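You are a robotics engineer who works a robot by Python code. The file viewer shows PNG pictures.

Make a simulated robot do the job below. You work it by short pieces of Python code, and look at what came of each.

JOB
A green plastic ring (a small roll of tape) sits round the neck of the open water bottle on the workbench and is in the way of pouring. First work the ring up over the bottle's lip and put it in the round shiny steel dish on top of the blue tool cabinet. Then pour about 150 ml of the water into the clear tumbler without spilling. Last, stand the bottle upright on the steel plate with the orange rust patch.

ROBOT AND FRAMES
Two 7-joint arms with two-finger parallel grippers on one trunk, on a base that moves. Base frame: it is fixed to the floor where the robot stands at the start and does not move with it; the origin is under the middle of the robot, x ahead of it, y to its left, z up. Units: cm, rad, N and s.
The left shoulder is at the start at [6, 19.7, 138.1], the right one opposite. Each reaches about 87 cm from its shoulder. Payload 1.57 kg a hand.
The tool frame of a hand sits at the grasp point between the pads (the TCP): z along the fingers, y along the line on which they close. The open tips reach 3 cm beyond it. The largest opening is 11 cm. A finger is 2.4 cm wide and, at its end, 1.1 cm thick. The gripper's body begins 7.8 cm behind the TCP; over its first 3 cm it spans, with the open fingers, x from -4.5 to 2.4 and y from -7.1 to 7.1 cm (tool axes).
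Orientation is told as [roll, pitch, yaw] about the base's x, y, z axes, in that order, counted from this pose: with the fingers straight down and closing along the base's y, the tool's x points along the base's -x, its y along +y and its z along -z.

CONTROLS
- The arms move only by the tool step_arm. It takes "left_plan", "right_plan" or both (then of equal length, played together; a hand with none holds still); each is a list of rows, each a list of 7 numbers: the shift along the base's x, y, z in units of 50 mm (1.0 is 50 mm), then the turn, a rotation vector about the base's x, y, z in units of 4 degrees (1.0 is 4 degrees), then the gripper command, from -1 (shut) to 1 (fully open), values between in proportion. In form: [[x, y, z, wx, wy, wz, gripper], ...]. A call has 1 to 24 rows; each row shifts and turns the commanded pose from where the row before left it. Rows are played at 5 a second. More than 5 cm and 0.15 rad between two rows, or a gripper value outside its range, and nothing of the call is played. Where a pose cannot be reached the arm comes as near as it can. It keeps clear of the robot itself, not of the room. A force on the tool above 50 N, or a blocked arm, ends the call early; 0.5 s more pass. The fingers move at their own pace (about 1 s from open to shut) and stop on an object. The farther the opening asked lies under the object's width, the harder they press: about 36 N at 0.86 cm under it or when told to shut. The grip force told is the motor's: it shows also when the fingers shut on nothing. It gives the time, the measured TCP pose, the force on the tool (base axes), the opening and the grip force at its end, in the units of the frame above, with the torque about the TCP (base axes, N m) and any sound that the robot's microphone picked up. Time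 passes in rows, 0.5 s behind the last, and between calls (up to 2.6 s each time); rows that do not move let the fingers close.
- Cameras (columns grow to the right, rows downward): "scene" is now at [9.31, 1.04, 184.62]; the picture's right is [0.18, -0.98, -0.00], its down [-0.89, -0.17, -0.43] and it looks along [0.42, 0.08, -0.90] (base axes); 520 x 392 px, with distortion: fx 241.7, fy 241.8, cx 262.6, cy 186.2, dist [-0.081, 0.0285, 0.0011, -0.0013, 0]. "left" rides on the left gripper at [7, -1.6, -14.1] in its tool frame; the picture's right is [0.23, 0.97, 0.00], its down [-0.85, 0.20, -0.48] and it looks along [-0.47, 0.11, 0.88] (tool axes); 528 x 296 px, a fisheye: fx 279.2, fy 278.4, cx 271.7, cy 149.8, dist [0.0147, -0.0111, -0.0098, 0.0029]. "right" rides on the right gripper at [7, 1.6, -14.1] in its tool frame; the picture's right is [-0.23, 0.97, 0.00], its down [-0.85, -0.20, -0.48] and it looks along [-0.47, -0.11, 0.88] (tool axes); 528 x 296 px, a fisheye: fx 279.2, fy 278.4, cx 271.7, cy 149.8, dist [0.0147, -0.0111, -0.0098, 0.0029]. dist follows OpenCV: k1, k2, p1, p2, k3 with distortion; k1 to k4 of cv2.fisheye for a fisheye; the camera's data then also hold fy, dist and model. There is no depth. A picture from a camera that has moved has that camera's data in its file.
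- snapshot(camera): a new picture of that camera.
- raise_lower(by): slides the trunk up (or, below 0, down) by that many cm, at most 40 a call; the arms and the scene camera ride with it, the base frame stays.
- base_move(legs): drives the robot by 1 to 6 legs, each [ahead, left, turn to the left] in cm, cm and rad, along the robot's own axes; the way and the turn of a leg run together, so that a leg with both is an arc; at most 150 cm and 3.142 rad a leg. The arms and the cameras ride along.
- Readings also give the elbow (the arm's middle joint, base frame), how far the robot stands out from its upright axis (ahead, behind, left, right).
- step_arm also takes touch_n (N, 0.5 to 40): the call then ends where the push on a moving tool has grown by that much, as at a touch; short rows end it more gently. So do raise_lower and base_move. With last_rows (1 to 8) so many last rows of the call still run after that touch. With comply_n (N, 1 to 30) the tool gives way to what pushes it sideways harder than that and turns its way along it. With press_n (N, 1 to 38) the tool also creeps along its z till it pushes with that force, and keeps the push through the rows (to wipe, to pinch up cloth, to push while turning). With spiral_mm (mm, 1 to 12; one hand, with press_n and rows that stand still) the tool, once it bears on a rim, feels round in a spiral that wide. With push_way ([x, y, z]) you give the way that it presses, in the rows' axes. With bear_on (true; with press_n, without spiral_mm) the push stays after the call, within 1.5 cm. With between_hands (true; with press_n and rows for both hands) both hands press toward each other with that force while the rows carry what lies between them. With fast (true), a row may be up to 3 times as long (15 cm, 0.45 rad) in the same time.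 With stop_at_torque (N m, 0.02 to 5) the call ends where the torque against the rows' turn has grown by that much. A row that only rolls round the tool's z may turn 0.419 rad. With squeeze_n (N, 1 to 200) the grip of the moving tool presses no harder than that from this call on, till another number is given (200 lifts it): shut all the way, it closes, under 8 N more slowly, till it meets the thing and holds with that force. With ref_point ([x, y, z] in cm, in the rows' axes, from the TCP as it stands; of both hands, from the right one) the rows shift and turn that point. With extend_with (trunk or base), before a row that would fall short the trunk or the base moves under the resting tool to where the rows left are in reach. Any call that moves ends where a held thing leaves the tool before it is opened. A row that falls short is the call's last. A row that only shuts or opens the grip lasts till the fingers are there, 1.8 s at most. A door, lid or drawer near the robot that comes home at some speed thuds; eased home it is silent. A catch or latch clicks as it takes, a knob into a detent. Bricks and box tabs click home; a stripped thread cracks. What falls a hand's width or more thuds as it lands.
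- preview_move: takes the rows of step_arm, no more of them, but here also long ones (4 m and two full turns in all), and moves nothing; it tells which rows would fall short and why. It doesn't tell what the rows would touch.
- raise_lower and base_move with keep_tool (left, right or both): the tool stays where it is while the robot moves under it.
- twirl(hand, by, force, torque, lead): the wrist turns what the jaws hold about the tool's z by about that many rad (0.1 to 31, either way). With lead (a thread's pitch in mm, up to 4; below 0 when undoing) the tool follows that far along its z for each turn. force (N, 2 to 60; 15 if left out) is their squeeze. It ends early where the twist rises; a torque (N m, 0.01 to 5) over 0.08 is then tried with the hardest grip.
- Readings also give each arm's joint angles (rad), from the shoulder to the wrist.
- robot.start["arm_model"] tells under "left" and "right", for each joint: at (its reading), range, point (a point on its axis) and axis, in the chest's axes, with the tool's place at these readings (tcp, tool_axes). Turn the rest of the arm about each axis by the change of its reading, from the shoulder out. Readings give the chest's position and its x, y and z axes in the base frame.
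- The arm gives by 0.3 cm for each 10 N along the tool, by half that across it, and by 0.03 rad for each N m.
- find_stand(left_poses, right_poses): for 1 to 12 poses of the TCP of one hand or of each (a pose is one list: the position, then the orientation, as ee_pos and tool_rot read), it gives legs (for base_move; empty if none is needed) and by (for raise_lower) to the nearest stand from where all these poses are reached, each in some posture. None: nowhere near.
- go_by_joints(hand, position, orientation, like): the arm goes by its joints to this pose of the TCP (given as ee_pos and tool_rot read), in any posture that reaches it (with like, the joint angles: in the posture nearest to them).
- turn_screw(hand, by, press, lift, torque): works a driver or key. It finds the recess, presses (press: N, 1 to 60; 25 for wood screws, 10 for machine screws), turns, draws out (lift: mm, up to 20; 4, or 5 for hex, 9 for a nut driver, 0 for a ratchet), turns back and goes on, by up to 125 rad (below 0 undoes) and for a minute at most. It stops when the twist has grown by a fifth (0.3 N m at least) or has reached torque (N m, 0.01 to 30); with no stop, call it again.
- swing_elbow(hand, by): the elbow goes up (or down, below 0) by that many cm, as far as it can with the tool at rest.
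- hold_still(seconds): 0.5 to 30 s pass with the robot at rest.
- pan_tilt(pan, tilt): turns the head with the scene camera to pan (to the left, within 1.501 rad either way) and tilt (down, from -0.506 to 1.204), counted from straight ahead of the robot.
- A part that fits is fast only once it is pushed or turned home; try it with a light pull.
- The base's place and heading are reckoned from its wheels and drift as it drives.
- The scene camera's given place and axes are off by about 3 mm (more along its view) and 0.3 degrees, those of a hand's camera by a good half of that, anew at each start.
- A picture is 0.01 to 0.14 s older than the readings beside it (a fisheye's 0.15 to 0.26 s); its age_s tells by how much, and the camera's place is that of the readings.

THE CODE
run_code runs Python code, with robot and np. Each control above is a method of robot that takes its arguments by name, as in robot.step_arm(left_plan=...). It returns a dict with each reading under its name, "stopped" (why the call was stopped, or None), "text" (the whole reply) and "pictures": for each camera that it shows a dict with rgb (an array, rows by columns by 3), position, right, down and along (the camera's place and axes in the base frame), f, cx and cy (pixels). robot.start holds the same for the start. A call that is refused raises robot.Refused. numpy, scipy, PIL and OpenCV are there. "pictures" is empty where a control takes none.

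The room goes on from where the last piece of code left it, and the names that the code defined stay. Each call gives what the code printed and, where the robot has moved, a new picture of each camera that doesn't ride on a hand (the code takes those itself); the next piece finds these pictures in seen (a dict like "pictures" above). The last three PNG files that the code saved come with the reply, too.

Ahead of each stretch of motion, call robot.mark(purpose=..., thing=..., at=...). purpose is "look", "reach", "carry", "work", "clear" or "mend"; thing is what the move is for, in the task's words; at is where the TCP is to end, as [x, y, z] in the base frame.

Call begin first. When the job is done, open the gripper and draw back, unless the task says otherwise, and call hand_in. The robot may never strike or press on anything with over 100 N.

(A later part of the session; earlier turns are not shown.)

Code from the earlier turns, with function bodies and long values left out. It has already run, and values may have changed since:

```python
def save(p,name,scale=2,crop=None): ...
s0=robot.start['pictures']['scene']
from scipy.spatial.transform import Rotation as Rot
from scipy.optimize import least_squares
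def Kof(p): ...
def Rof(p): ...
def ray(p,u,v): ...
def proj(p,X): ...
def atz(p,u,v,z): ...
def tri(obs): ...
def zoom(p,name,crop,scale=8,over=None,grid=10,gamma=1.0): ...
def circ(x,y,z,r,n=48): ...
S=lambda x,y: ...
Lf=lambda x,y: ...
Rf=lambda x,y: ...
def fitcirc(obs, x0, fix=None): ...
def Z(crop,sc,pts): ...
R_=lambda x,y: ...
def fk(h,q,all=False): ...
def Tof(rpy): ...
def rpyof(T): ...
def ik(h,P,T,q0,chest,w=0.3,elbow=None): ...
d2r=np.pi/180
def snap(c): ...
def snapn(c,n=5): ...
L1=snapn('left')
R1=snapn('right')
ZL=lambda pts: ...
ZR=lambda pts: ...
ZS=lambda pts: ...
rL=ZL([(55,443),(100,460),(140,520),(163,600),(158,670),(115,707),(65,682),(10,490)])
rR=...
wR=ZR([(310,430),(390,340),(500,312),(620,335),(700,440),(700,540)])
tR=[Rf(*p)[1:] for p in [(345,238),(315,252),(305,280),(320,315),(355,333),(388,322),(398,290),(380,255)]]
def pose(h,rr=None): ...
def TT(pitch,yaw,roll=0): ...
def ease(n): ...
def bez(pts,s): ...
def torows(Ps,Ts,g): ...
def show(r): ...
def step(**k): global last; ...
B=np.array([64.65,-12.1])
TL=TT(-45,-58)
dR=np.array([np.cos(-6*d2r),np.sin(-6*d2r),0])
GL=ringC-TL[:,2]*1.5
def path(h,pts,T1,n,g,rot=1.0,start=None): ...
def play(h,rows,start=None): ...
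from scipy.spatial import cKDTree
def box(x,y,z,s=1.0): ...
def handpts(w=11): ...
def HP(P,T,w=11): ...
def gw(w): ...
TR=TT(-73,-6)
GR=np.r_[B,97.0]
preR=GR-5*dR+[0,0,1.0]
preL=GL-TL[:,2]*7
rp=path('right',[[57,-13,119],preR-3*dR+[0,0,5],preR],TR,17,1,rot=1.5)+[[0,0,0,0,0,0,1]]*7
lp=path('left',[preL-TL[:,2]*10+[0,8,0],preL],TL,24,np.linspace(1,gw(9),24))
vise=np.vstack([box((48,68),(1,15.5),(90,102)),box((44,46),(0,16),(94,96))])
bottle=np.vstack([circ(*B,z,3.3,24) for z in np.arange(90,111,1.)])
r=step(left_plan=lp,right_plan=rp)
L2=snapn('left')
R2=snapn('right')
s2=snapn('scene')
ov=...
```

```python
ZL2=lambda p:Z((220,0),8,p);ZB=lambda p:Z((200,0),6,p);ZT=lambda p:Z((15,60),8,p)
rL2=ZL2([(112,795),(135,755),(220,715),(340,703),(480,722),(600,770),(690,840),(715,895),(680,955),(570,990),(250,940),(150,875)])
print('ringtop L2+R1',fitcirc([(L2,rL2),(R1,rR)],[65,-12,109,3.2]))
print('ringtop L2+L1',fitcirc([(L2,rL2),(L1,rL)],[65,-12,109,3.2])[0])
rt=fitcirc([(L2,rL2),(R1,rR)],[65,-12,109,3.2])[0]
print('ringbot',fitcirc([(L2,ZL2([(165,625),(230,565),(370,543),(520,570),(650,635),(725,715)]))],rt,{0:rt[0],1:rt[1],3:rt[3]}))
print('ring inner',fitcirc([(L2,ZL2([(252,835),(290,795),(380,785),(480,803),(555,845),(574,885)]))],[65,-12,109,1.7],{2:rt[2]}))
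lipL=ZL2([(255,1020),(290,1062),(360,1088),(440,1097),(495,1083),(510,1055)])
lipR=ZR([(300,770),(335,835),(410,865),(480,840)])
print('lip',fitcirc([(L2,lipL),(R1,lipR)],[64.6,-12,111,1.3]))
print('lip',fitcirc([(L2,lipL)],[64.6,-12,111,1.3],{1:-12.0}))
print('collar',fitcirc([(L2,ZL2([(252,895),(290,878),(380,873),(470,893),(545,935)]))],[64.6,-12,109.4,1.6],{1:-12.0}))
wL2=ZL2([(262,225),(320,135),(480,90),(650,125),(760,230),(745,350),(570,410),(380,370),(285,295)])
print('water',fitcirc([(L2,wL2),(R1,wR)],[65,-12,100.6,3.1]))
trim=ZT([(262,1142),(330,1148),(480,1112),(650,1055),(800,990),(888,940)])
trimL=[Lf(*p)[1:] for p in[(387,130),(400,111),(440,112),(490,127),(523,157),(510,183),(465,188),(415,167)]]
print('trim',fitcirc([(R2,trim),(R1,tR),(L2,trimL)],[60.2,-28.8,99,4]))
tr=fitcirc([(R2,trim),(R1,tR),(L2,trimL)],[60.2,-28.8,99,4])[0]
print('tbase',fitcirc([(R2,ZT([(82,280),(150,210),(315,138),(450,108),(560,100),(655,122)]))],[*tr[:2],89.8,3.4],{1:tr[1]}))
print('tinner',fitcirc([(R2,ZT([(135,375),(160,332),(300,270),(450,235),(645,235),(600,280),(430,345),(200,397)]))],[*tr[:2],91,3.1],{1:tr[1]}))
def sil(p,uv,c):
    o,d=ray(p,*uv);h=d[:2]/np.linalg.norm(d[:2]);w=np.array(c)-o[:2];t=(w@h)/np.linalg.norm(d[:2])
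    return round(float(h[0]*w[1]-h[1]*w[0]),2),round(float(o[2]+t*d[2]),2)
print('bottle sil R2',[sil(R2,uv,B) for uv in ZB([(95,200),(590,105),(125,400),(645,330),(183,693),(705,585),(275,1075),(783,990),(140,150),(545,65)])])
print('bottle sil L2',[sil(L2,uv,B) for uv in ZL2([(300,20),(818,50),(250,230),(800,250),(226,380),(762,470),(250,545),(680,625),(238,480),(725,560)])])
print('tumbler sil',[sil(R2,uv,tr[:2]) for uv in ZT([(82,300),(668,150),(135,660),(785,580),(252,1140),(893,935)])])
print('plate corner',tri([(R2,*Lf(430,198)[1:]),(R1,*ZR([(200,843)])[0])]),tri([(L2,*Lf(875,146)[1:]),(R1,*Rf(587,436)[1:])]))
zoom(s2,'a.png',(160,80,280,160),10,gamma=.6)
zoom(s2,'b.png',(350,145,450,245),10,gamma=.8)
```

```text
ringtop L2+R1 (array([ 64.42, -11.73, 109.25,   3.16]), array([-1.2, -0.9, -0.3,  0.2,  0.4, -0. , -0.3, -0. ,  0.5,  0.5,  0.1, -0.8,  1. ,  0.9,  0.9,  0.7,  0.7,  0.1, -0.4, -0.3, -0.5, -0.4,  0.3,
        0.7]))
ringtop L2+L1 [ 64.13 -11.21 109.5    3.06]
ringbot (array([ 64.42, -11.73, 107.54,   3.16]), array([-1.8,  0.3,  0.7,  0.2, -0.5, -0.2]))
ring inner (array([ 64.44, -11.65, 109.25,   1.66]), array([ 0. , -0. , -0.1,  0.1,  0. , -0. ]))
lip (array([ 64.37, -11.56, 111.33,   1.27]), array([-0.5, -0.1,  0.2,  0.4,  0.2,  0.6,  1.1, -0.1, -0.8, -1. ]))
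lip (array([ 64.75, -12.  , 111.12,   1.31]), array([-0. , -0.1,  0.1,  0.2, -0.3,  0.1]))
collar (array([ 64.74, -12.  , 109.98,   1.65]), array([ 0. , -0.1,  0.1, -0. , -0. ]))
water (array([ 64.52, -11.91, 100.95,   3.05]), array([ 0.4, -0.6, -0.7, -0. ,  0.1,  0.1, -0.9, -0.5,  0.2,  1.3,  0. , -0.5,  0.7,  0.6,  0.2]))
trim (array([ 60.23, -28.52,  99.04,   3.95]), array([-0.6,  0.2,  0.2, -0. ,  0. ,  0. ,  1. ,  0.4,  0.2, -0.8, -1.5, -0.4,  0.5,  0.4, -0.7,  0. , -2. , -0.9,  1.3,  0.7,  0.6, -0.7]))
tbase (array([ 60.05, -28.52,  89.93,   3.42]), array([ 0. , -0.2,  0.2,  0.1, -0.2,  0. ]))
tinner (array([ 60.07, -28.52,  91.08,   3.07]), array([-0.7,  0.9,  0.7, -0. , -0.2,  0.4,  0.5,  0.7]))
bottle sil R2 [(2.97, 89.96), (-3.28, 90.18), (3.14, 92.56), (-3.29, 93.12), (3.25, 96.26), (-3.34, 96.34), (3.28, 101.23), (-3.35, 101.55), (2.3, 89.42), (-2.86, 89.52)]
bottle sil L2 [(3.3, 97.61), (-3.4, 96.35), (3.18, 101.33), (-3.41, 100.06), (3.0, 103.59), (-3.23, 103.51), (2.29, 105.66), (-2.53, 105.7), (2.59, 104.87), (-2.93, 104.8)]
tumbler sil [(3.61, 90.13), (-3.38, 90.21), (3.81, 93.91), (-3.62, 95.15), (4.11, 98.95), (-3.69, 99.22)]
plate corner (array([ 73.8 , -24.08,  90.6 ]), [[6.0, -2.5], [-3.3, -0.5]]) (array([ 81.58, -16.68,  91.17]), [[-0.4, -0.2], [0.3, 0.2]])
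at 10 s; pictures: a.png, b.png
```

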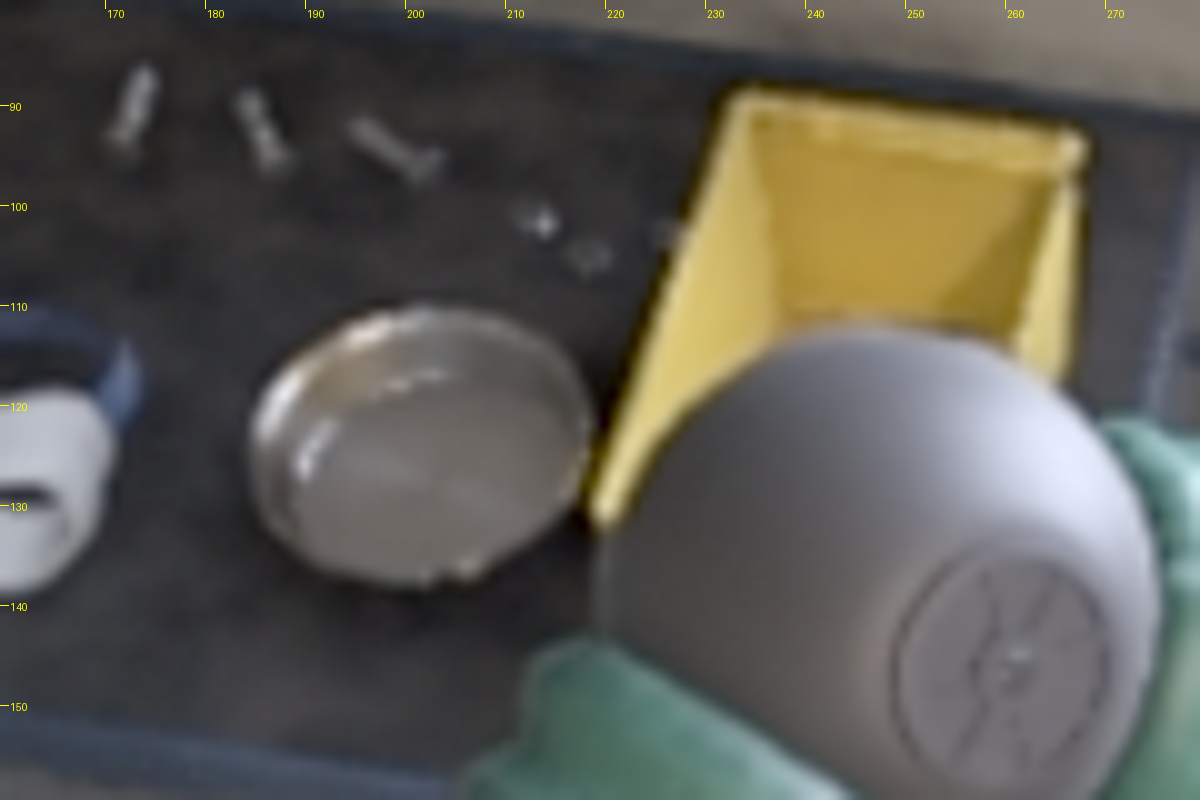

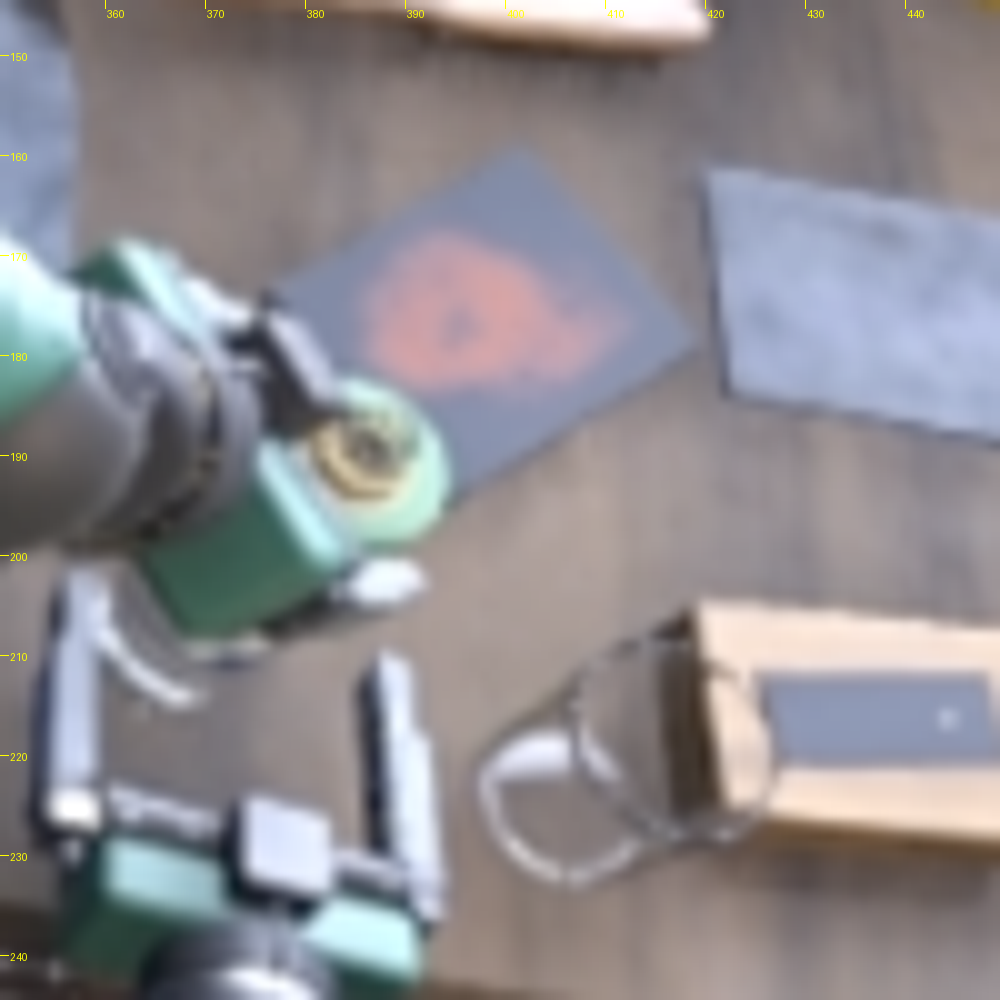

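```python
ZD=lambda p:Z((160,80),10,p)
dS2=ZD([(430,306),(340,328),(275,385),(251,450),(275,535),(340,578),(420,588),(500,558),(570,495),(592,430),(565,365),(500,320)])
dS0=Z((85,45),7,[(472,345),(495,305),(540,282),(590,274),(640,280),(675,300)])
print('dish',fitcirc([(s2,dS2),(s0,dS0)],[89,62,99,7.5]))
for z in (98.5,99.5): print(fitcirc([(s2,dS2)],[89,62,99,7.5],{2:z})[0])
print('bin FL',tri([(s2,*ZD([(600,520)])[0]),(s0,*Z((85,45),7,[(663,378)])[0])]))
tare=[]
for s in (1,1,3,3):
    q=robot.hold_still(seconds=s);tare.append(q);print(s,q['t'],q['right_contact_force'],q['right_moment'],q['left_contact_force'],q['left_moment'])
print(q['text'])
```

```text
dish (array([88.58, 63.36, 99.84,  7.8 ]), array([ 0.4,  0.5,  0. , -0.5, -0.2,  0.2,  0.6, -0. , -0.2, -0.1, -0.4, -0.2, -0.5,  0.5,  0.2, -0.2, -0.1,  0.3]))
[89.58 64.01 98.5   7.92]
[88.82 63.53 99.5   7.83]
bin FL (array([ 80.31,  51.45, 107.28]), [[-0.0, -0.0], [-0.0, 0.0]])
1 11.2 [-0.9, -0.5, -0.2] [0.0, 0.01, 0.01] [-0.7, -0.7, 0.3] [-0.02, -0.02, 0.01]
1 12.2 [0.1, 0.2, 1.2] [-0.03, -0.02, 0.0] [-0.1, 0.2, 0.5] [-0.05, 0.02, -0.01]
3 15.2 [-0.8, 1.0, 0.0] [0.01, 0.01, 0.04] [-0.3, 0.1, 0.7] [-0.02, -0.02, -0.03]
3 18.1 [-0.2, 0.0, -0.1] [0.04, 0.01, 0.06] [0.0, 0.1, 0.2] [0.05, 0.0, 0.0]
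t: 18.1
left_ee_pos: [61.25, -7.01, 113.99]
left_tool_rot: [0.003, -0.788, -1.016]
left_contact_force: [0.0, 0.1, 0.2]
left_mean force: [-0.16, 0.14, -0.09]
left_moment: [0.05, 0.0, 0.0]
left_gripper_width: 8.9
left_finger_force: 0.0
left_joint angles: [-0.314, 1.049, 0.717, 1.662, -2.3, 0.319, 1.698]
left_elbow: [46.5, 31.16, 151.26]
right_ee_pos: [59.34, -11.7, 98.15]
right_tool_rot: [-0.007, -1.27, -0.104]
right_contact_force: [-0.2, 0.0, -0.1]
right_mean force: [0.16, 0.03, -0.04]
right_moment: [0.04, 0.01, 0.06]
right_gripper_width: 11.01
right_finger_force: 0.0
right_joint angles: [1.21, 1.669, 0.335, 2.063, -0.84, -1.33, -0.7]
right_elbow: [32.27, -25.31, 131.68]
trunk travel left (down, up): [-87.6, 11.4]
robot x, y, heading: [14.33, 22.57, -0.001]
stands out: [53.2, 33.3, 29.4, 55.9]
chest position: [14.62, 22.19, 138.0]
chest axes: [[1.0, -0.0005, -0.002], [0.0005, 1.0, 0.0024], [0.002, -0.0024, 1.0]]
head pan, tilt: [0.185, 1.127]
at 18 s; pictures: scene
```

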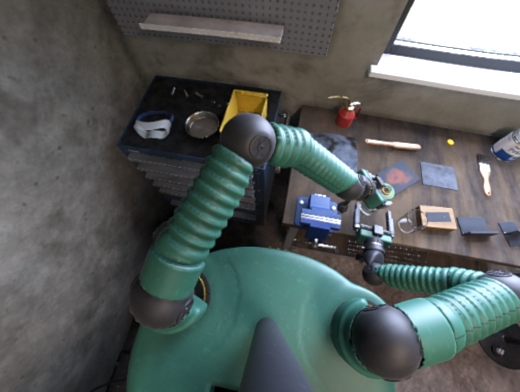

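```python
for q in tare: print(q['right_mean force'],q['left_mean force'])
last=tare[-1]
```

```text
[0.07, -0.15, 0.13] [-0.31, 0.31, -0.24]
[0.37, 0.07, 0.09] [-0.14, 0.05, 0.01]
[-0.09, 0.02, -0.14] [0.16, 0.16, 0.18]
[0.16, 0.03, -0.04] [-0.16, 0.14, -0.09]
at 18 s; pictures: none, as the robot has not moved
```

```python
B=np.array([64.65,-12.03]);GR=np.r_[B,97.3]
ringC=np.array([64.62,-11.97,108.2])
GL=ringC+[0,0,.25]-TL[:,2]*2.1
robot.mark(purpose='reach',thing='water bottle (right hand) and green ring (left hand)',at=GR.tolist())
rp=path('right',[GR],TR,7,np.linspace(1,gw(8.5),7))+[[0,0,0,0,0,0,gw(7.8)],[0,0,0,0,0,0,gw(7.2)],[0,0,0,0,0,0,-1]]
lp=path('left',[GL],TL,9,gw(8.5))+[[0,0,0,0,0,0,gw(8.5)]]
r=step(left_plan=lp,right_plan=rp,squeeze_n=24);show(r)
L3=snapn('left');R3=snapn('right')
ov=[(circ(*ringC[:2],109.05,3.2),'red'),(circ(*ringC[:2],107.35,3.2),'red'),(circ(*B,100.9,3.15),'blue'),(circ(*B,111.15,1.3),'magenta'),(circ(*B,89.9,3.0),'cyan'),(circ(*B,96.3,3.3),'cyan')]
zoom(L3,'a.png',(160,0,380,200),5,ov);zoom(R3,'b.png',(120,0,420,220),4,ov,grid=20)
print(GL)
```

```text
t 21.3 stopped None
left [ 64.01 -10.76 109.92] [ -0.06 -45.15 -58.04] F [-1.0, -0.7, 0.2] M [0.0, 0.0, 0.02] w 8.52 0.0 q [-0.47  1.19  0.58  1.38 -2.17  0.22  1.59] el [46.08, 27.03, 147.05]
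right [ 64.84 -11.96  97.5 ] [ -0.11 -73.17  -5.56] F [0.2, -0.1, 0.2] M [-0.04, -0.08, -0.02] w 6.0 18.8 q [ 1.12  1.68  0.42  1.93 -0.76 -1.24 -0.66] el [34.93, -23.98, 131.47]
[ 63.83 -10.71 109.93]
at 21 s; pictures: scene, a.png, b.png
```

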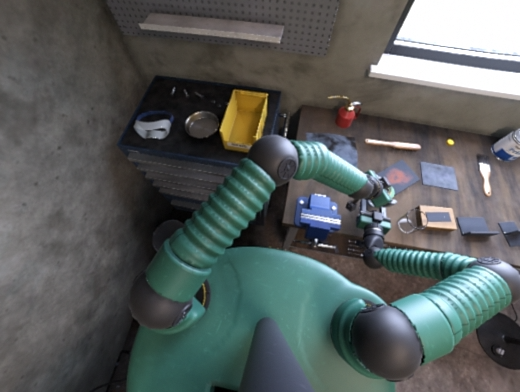

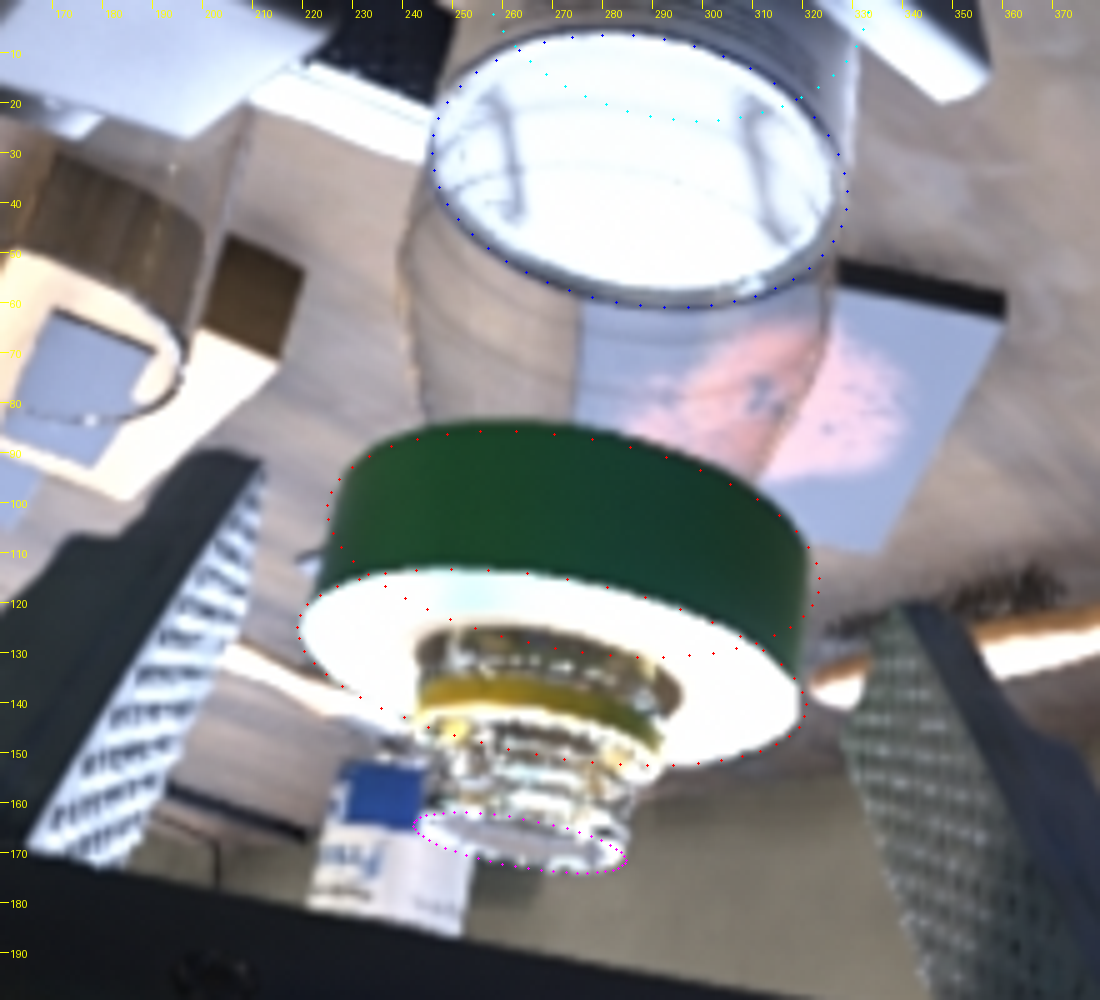

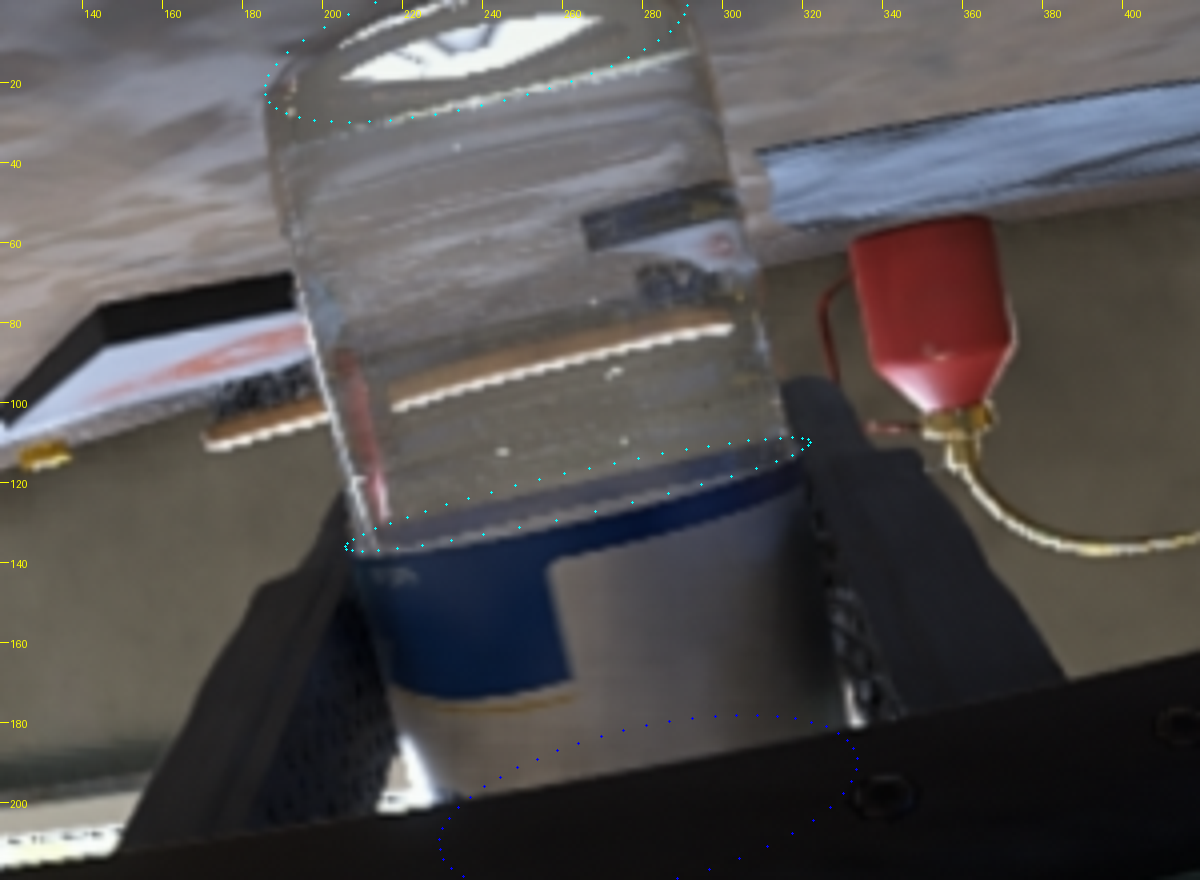

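```python
ZL3=lambda p:Z((160,0),5,p)
rL3=ZL3([(299,628),(315,598),(380,574),(470,568),(580,580),(700,615),(780,665),(803,710),(770,752),(690,767),(390,713),(325,670)])
f=fitcirc([(L3,rL3),(L2,rL2)],[64.6,-12,109,3.2]);print(f)
f2=fitcirc([(L3,rL3),(L2,rL2),(R1,rR)],[64.6,-12,109,3.2]);print(f2[0])
P,T=pose('left')
for ff in (f,f2): print('ring in tool',(ff[0][:3]-[0,0,.88]-P)@T)
print('inner',fitcirc([(L3,ZL3([(416,662),(440,636),(510,626),(600,638),(660,665),(683,700)]))],[64.6,-12,109,1.7],{2:f2[0][2]}))
c=f2[0][:2]
print('collar sil',[sil(L3,uv,c) for uv in ZL3([(418,700),(662,745)])],'lip',[sil(L3,uv,c) for uv in ZL3([(414,825),(626,857)])],'bore',[sil(L3,uv,c) for uv in ZL3([(416,662),(683,700)])])
print('body',[sil(L3,uv,c) for uv in ZL3([(430,180),(856,140),(398,255),(828,330),(424,415),(760,480),(408,330),(800,410)])])
def res(x):
    o=[]
    for p,pts in[(R2,ZB([(183,693),(705,585),(275,1075),(783,990)])),(R3,Z((120,0),4,[(352,560),(800,455),(385,705),(838,660)]))]:
        for uv in pts:
            o_,d=ray(p,*uv);h=d[:2]/np.linalg.norm(d[:2]);w=x[:2]-o_[:2];o.append(abs(h[0]*w[1]-h[1]*w[0])-x[2])
    return o
s=least_squares(res,[*B,3.2]);print(s.x,s.fun)
print([sil(R3,uv,B) for uv in Z((120,0),4,[(265,110),(708,50),(295,300),(745,230),(343,520),(788,420)])])
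```

```text
(array([ 64.9 , -12.31, 108.89,   3.27]), array([ 0.2,  0.4,  0.3,  0.4,  0.5,  0.4, -0.2, -0.5,  0.9,  0.6,  0.4, -0.3, -0.7, -0.5, -0.1,  0.3,  0.4, -0.2, -0.6, -0.4,  0.2,  0.5,  0.2,
       -0.5]))
[ 64.47 -11.78 109.16   3.16]
ring in tool [ 0.09 -0.06  2.61]
ring in tool [ 0.38 -0.15  1.94]
inner (array([ 64.39, -11.67, 109.16,   1.65]), array([ 0.3, -0.6, -0.1,  0.5,  0.3, -0.2]))
collar sil [(1.53, 109.7), (-1.48, 109.73)] lip [(1.28, 111.23), (-1.26, 111.17)] bore [(1.65, 109.23), (-1.66, 109.12)]
body [(2.97, 102.14), (-3.15, 99.9), (3.11, 103.6), (-2.95, 103.53), (2.24, 105.89), (-2.26, 105.97), (2.72, 104.71), (-2.68, 104.86)]
[ 65.04 -12.17   3.33] [-0.02  0.08  0.01  0.08 -0.04 -0.07  0.04 -0.08]
[(3.05, 90.14), (-3.11, 90.72), (3.18, 92.87), (-3.03, 93.3), (3.24, 95.93), (-3.06, 95.95)]
at 21 s; pictures: none, as the robot has not moved
```

```python
def toolpt(p,uv,P,T,z):
    o,d=ray(p,*uv);o=(o-P)@T;d=d@T;return o+d*(z-o[2])/d[2]
print([toolpt(L3,uv,P,T,3) for uv in ZL3([(264,461),(903,602)])])
print([toolpt(L3,uv,P,T,1.6) for uv in ZL3([(299,628),(803,710)])])
zoom(L3,'a.png',(150,70,400,220),5,[(P+np.array([[x,y,z] for x in(-1.2,1.2) for y in(-4.26,4.26) for z in np.arange(-5,3.1,.5)])@T.T,'red')],gamma=.7)
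```

```text
[array([ 1.27, -4.27,  3.  ]), array([1.28, 4.39, 3.  ])]
[array([-0.31, -3.31,  1.6 ]), array([0.01, 3.11, 1.6 ])]
at 21 s; pictures: a.png
```

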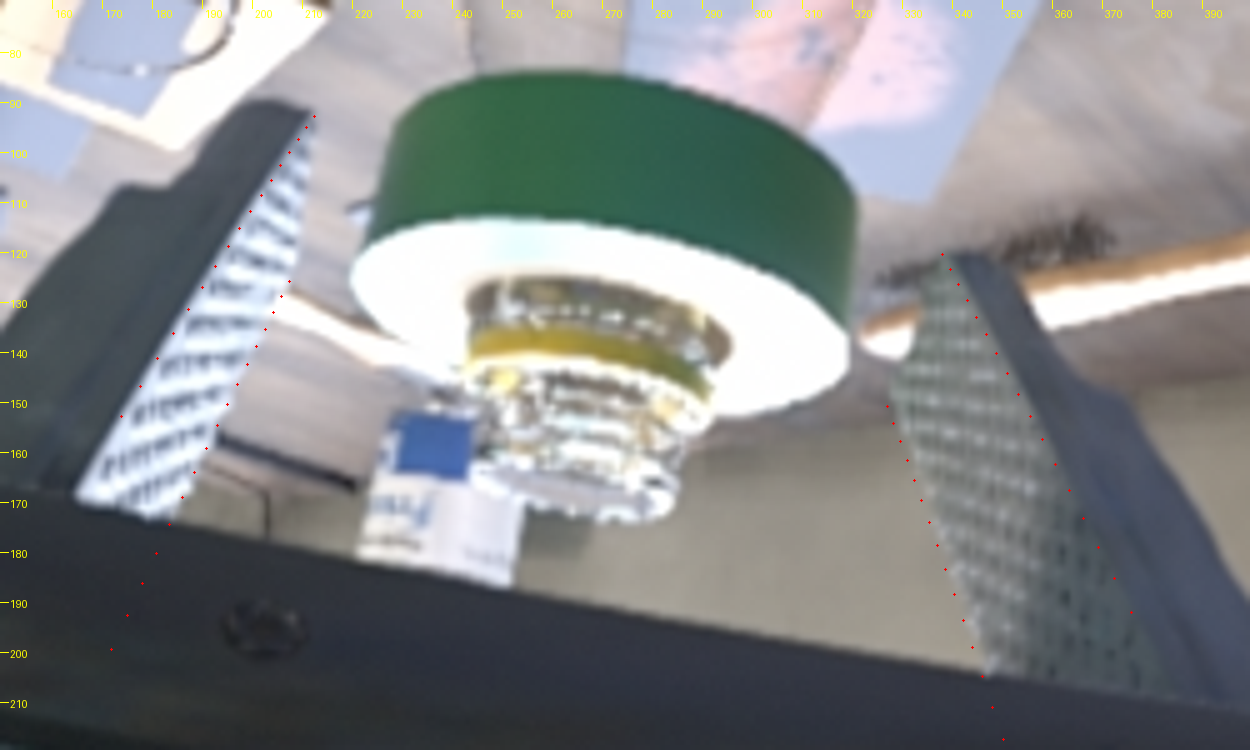

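```python
P,T=pose('left');d=-0.15*T[:,1]+0.1*T[:,2]
robot.mark(purpose='reach',thing='green ring',at=(P+d).tolist())
r=step(left_plan=[[*(d/5),0,0,0,gw(7.8)],[0,0,0,0,0,0,gw(7.2)],[0,0,0,0,0,0,-1]],squeeze_n=22);show(r)
L4=snapn('left',3)
zoom(L4,'a.png',(160,0,380,200),5,ov)
```

```text
t 22.5 stopped None
left [ 63.75 -10.99 109.81] [ -0.52 -44.75 -57.75] F [-1.0, -1.9, 0.1] M [-0.04, 0.02, 0.01] w 6.1 18.5 q [-0.49  1.19  0.56  1.37 -2.13  0.2   1.58] el [45.92, 26.75, 147.04]
right [ 64.85 -11.95  97.5 ] [ -0.23 -73.05  -5.44] F [1.1, 1.7, 0.5] M [-0.01, 0.02, 0.0] w 6.0 18.9 q [ 1.12  1.68  0.42  1.93 -0.76 -1.24 -0.66] el [34.93, -23.98, 131.47]
at 23 s; pictures: scene, a.png
```

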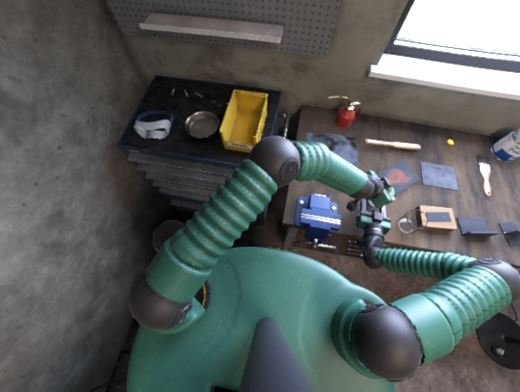

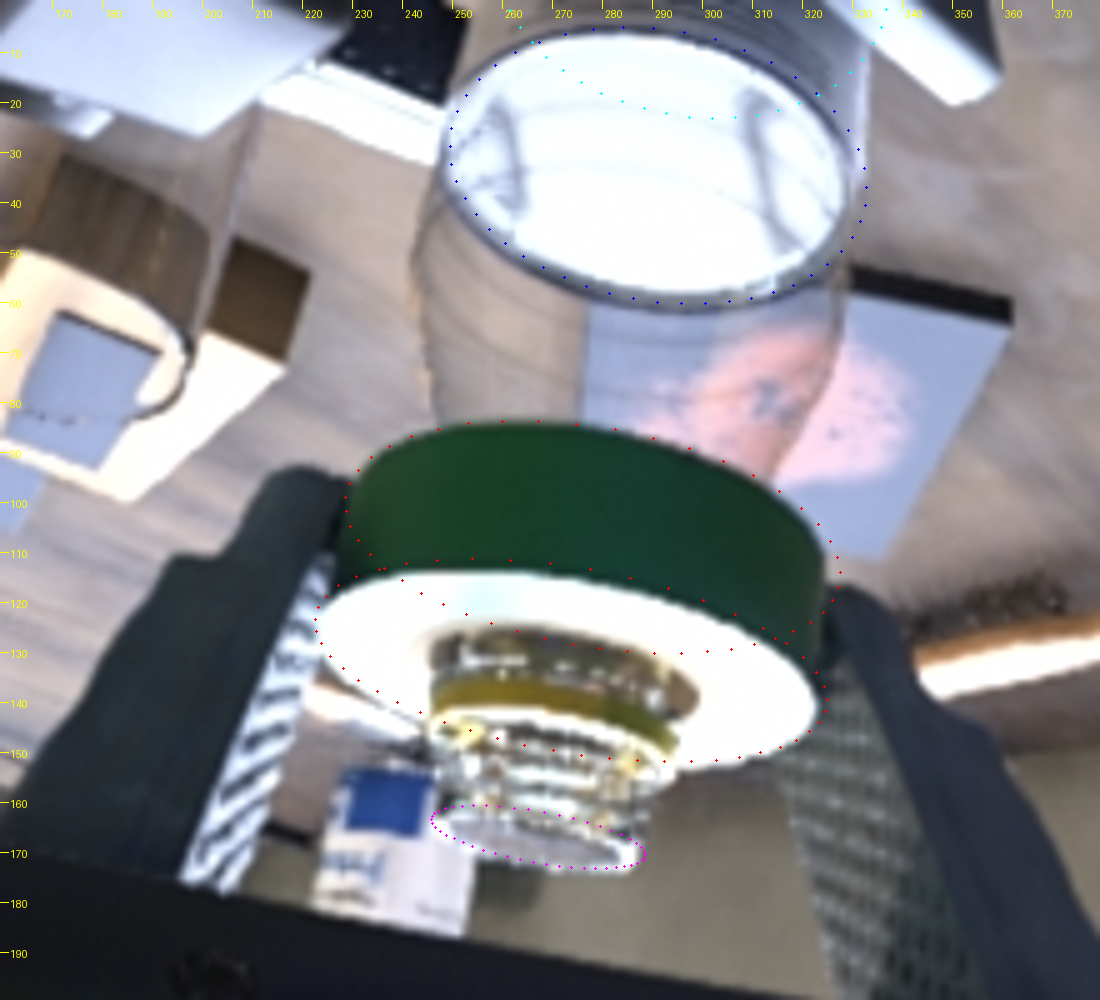

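```python
PLg,TLg=pose('left');PRg,TRg=pose('right')
robot.mark(purpose='work',thing='green ring, up over the bottle\'s lip',at=(PLg+[0,0,5.5]).tolist())
rows=[[0,0,dz/5,0,0,0,-1] for dz in [.2]*3+[.3]*11+[.4]*4]
r=step(left_plan=rows,touch_n=9,comply_n=3);show(r);print([l for l in r['text'].split('\n') if 'sound' in l.lower() or 'stop' in l.lower()])
L5=snapn('left',3)
zoom(L5,'a.png',(160,0,380,200),5,ov)
```

```text
t 26.7 stopped None
left [ 63.91 -10.95 115.43] [ -0.4  -44.58 -57.81] F [0.2, -0.9, -0.5] M [0.03, 0.01, -0.04] w 6.09 19.6 q [-0.49  1.05  0.55  1.42 -1.72  0.18  1.24] el [44.6, 27.37, 150.95]
right [ 64.82 -11.98  97.5 ] [ -0.17 -73.05  -5.79] F [1.0, -0.3, -0.2] M [0.02, -0.1, 0.01] w 6.0 19.0 q [ 1.12  1.69  0.42  1.93 -0.76 -1.24 -0.66] el [34.81, -24.13, 131.44]
[]
at 27 s; pictures: scene, a.png
```

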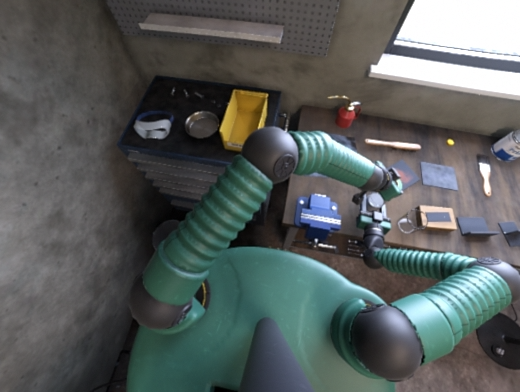

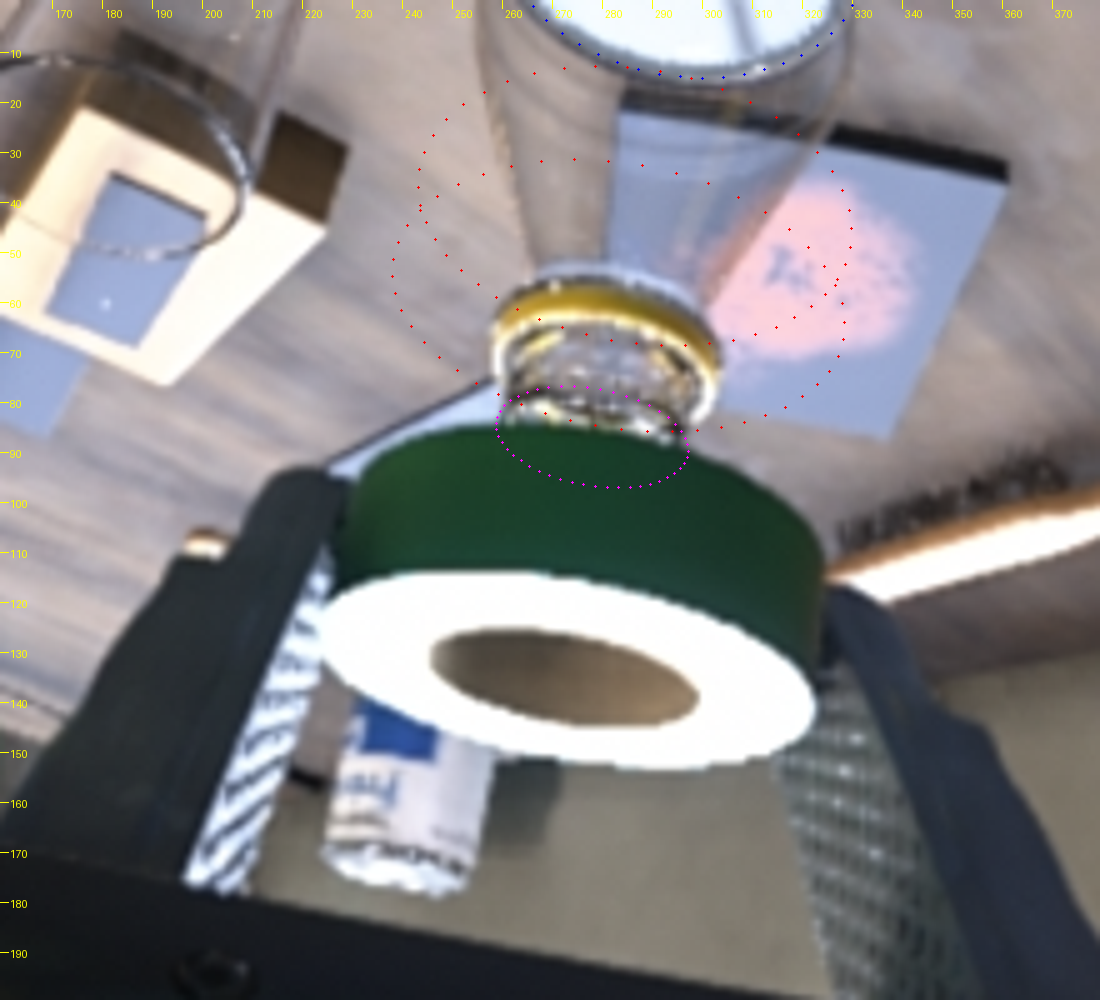

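```python
P,T=pose('left')
ring_t=(ringC-PLg)@TLg;print(ring_t)
TD=Rot.from_euler('z',65*d2r).as_matrix()@T
D=np.array([88.5,63.5])
aboveD=np.r_[D,104.0]-TD@ring_t
lp=path('left',[P+[1,8,6],[72,45,122],[80,66,121],aboveD],TD,24,-1)
binp=box((75,106),(34,52),(96,108.5),1.5)
print([(p.round(0).tolist(),float(cKDTree(binp).query(np.vstack([HP(p,t,6.1),circ(*(p+t@ring_t-[0,0,.9]),3.2)]))[0].min().round(1))) for p,t in play('left',lp)])
print(np.linalg.norm(np.array(lp)[:,:3],axis=1).max())
print(robot.preview_move(left_plan=lp)['text'])
```

```text
[0.22 0.23 2.05]
[([64.0, -11.0, 116.0], 34.3), ([64.0, -9.0, 116.0], 33.8), ([64.0, -8.0, 117.0], 32.9), ([65.0, -5.0, 118.0], 31.3), ([65.0, -2.0, 118.0], 29.5), ([66.0, 2.0, 119.0], 27.5), ([67.0, 6.0, 119.0], 24.5), ([67.0, 11.0, 120.0], 21.7), ([68.0, 15.0, 120.0], 18.1), ([69.0, 21.0, 120.0], 13.8), ([70.0, 26.0, 120.0], 10.2), ([71.0, 31.0, 120.0], 8.9), ([73.0, 36.0, 120.0], 8.7), ([74.0, 41.0, 120.0], 8.3), ([76.0, 46.0, 119.0], 7.7), ([77.0, 51.0, 118.0], 6.9), ([79.0, 55.0, 117.0], 5.7), ([81.0, 59.0, 116.0], 4.6), ([82.0, 61.0, 114.0], 5.1), ([84.0, 63.0, 111.0], 6.3), ([86.0, 63.0, 109.0], 5.6), ([87.0, 63.0, 107.0], 4.2), ([87.0, 63.0, 106.0], 3.5), ([87.0, 63.0, 106.0], 3.2)]
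1.0793752128203349
every row is in reach
at 27 s; pictures: scene
```

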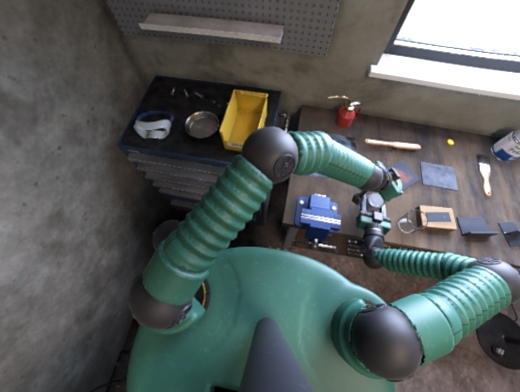

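```python
def ease(n,a=.3):
    t=(np.arange(n)+.5)/n;v=np.sin(np.clip(np.minimum(t,1-t)/a,0,1)*np.pi/2);return np.r_[0,np.cumsum(v)]/v.sum()
TD=Rot.from_euler('z',61*d2r).as_matrix()@T
aboveD=np.r_[D,104.0]-TD@ring_t
lp=path('left',[P+[1,8,6],[72,45,123],[80,67,123],aboveD],TD,24,-1)
print(np.linalg.norm(np.array(lp)[:,:3],axis=1).max())
pv=robot.preview_move(left_plan=lp)['text'];print(pv)
assert 'every row is in reach' in pv
robot.mark(purpose='carry',thing='green ring to the steel dish',at=(np.r_[D,97.8]-TD@ring_t).tolist())
r=step(left_plan=lp);show(r)
L6=snapn('left',3);s6=snapn('scene',3)
ovd=[(circ(*D,99.8,7.8),'red'),(circ(*D,96.8,6.8),'cyan')]
zoom(L6,'a.png',(0,0,528,296),3,ovd,grid=20,gamma=.7);zoom(s6,'b.png',(160,80,280,160),10,ovd,gamma=.6)
zoom(s6,'c.png',(340,145,450,255),10,gamma=.8)
```

```text
0.9350435886039428
every row is in reach
t 32.4 stopped None
left [ 86.99  63.26 105.42] [ -0.23 -44.63   3.04] F [0.1, 1.1, -0.8] M [0.01, 0.02, -0.02] w 6.09 19.5 q [ 0.65  1.32  0.46  1.19 -2.25  0.01  1.61] el [46.06, 59.65, 142.73]
right [ 64.76 -11.71  97.33] [ -0.17 -73.05  -5.67] F [0.6, -0.5, 0.2] M [0.02, -0.05, 0.01] w 6.0 18.4 q [ 1.13  1.69  0.42  1.92 -0.76 -1.24 -0.65] el [34.66, -23.86, 131.48]
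at 32 s; pictures: scene, a.png, b.png, c.png
```

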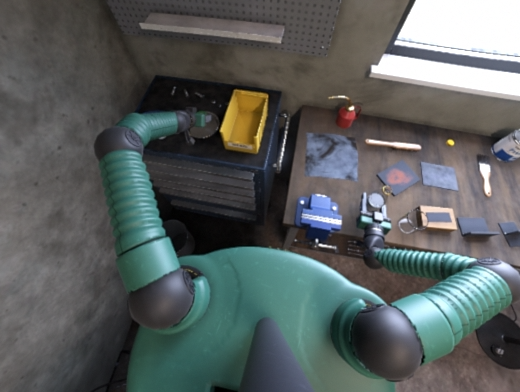

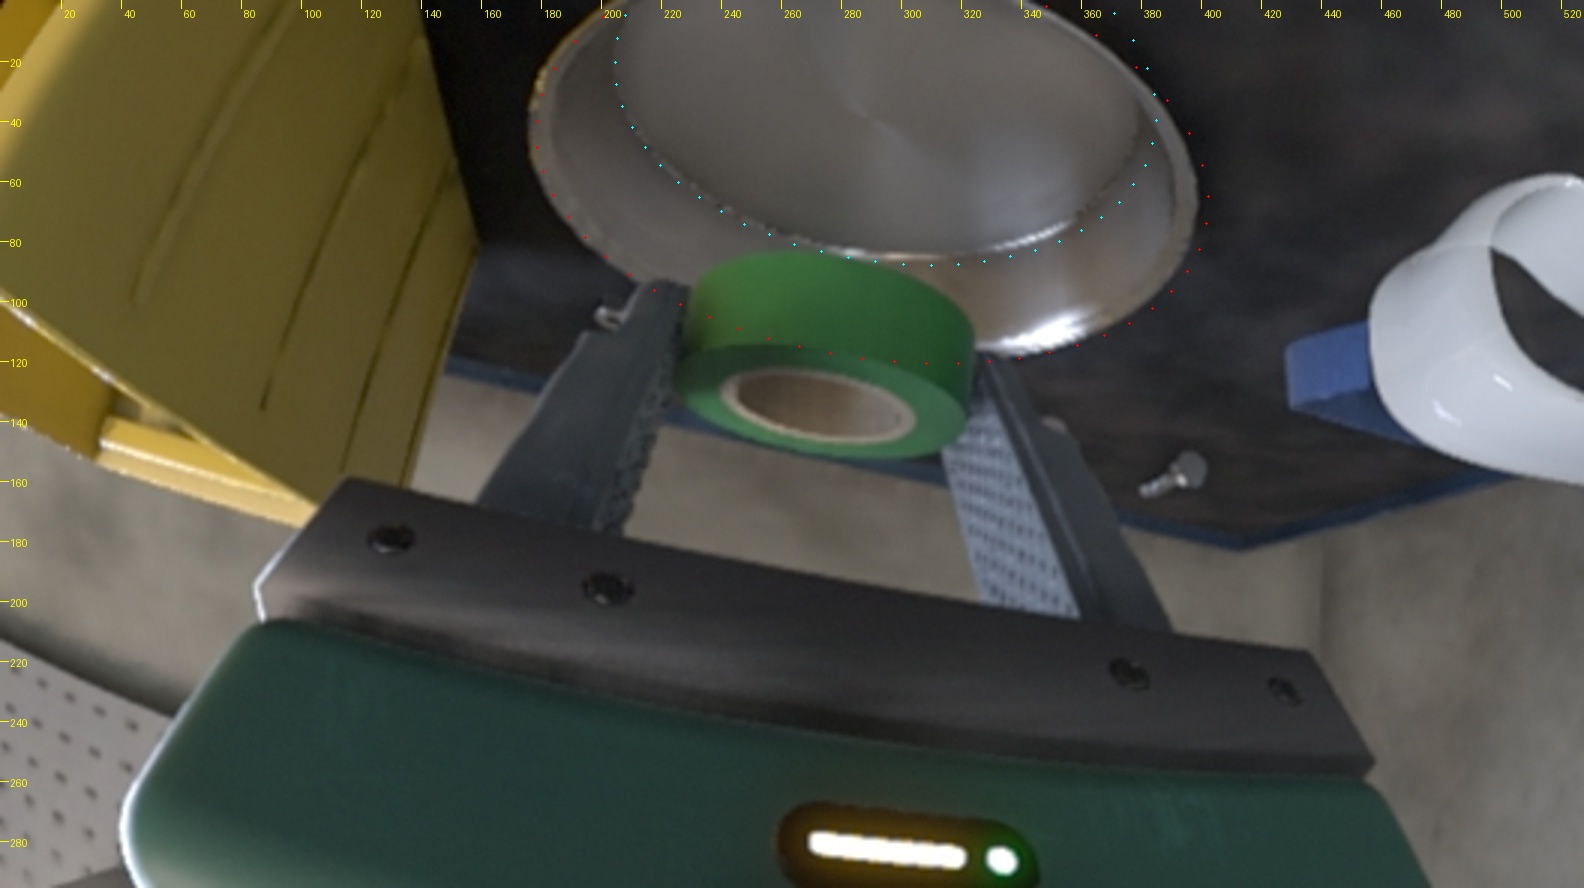

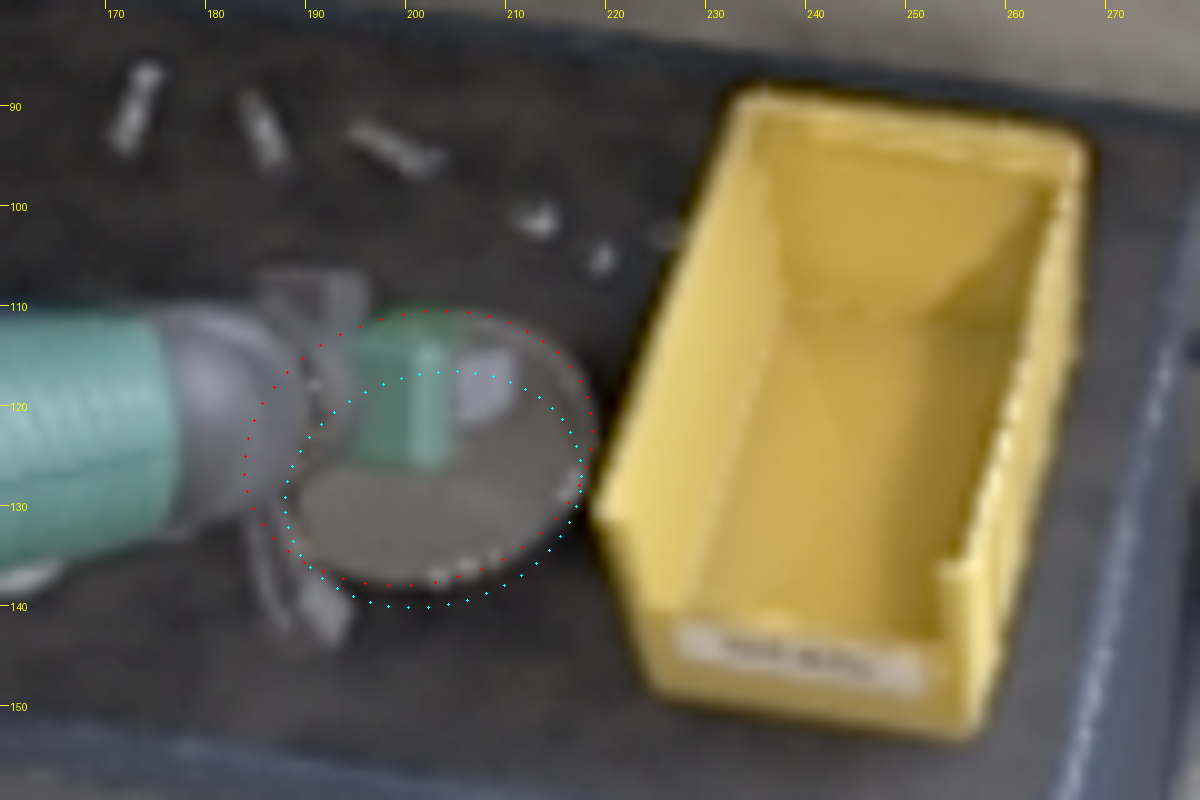

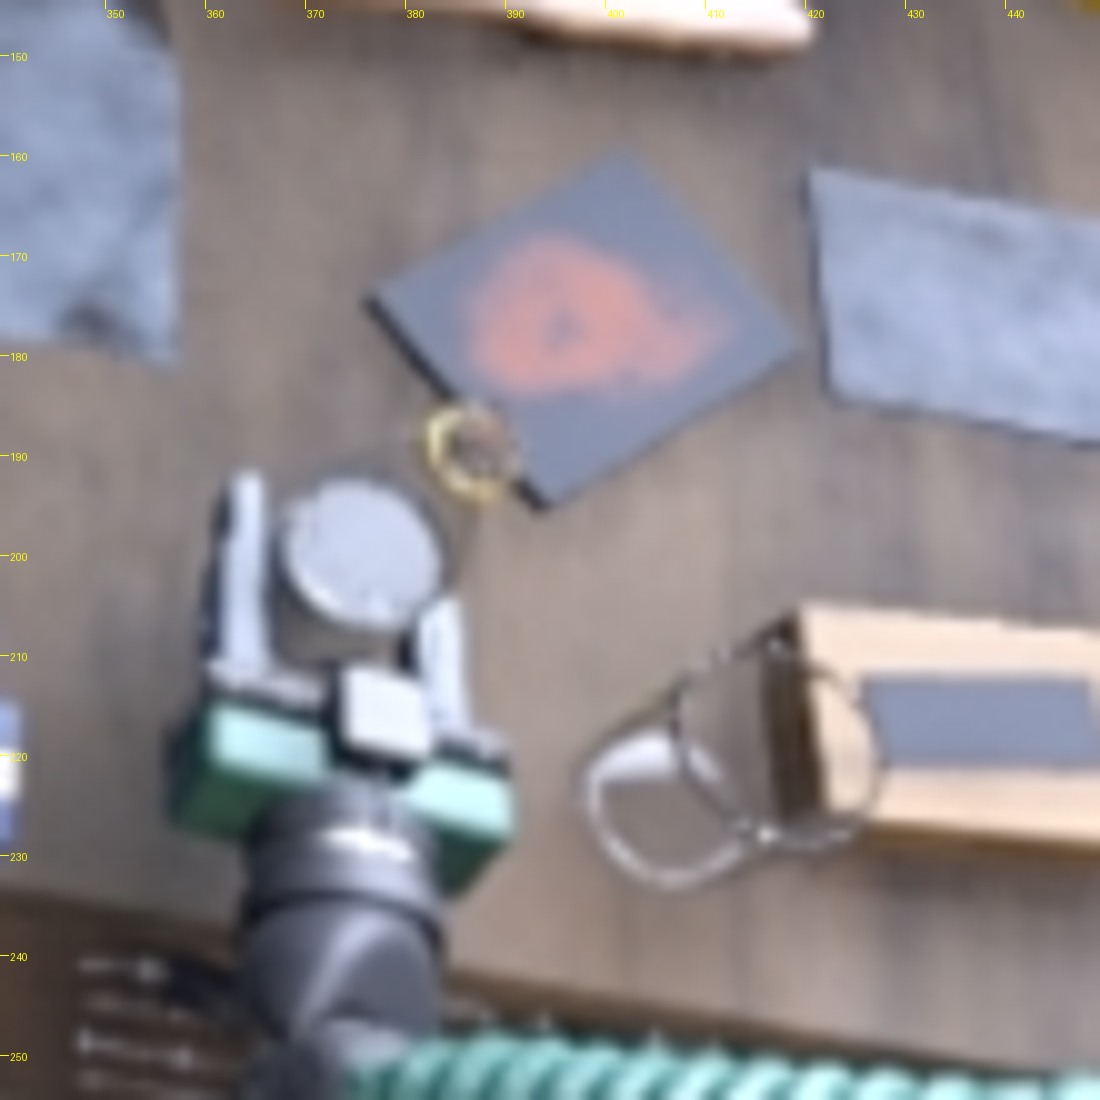

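```python
rows=[[0,0,-dz/5,0,0,0,-1] for dz in [.5]*10+[.3]*2+[.2]*9]
r=step(left_plan=rows,touch_n=3);show(r)
L7=snapn('left',2)
zoom(L7,'a.png',(0,0,528,296),3,ovd,grid=20,gamma=.7)
```

```text
t 35.4 stopped stopped in row 12 (left hand): the force on the tool changed by as much as was asked; the commanded pose now lies on the row's line, as far along as the tool got
left [ 87.14  63.36 100.41] [ -0.34 -44.63   3.04] F [0.3, 0.3, -0.4] M [0.05, 0.03, -0.01] w 6.09 19.4 q [ 0.66  1.48  0.51  1.06 -2.27  0.03  1.53] el [46.19, 59.83, 137.83]
right [ 64.75 -11.74  97.33] [ -0.34 -73.11  -5.61] F [-0.7, -0.6, -0.9] M [-0.02, -0.02, -0.01] w 6.0 19.1 q [ 1.13  1.68  0.42  1.92 -0.76 -1.24 -0.65] el [34.66, -23.86, 131.48]
at 35 s; pictures: scene, a.png
```

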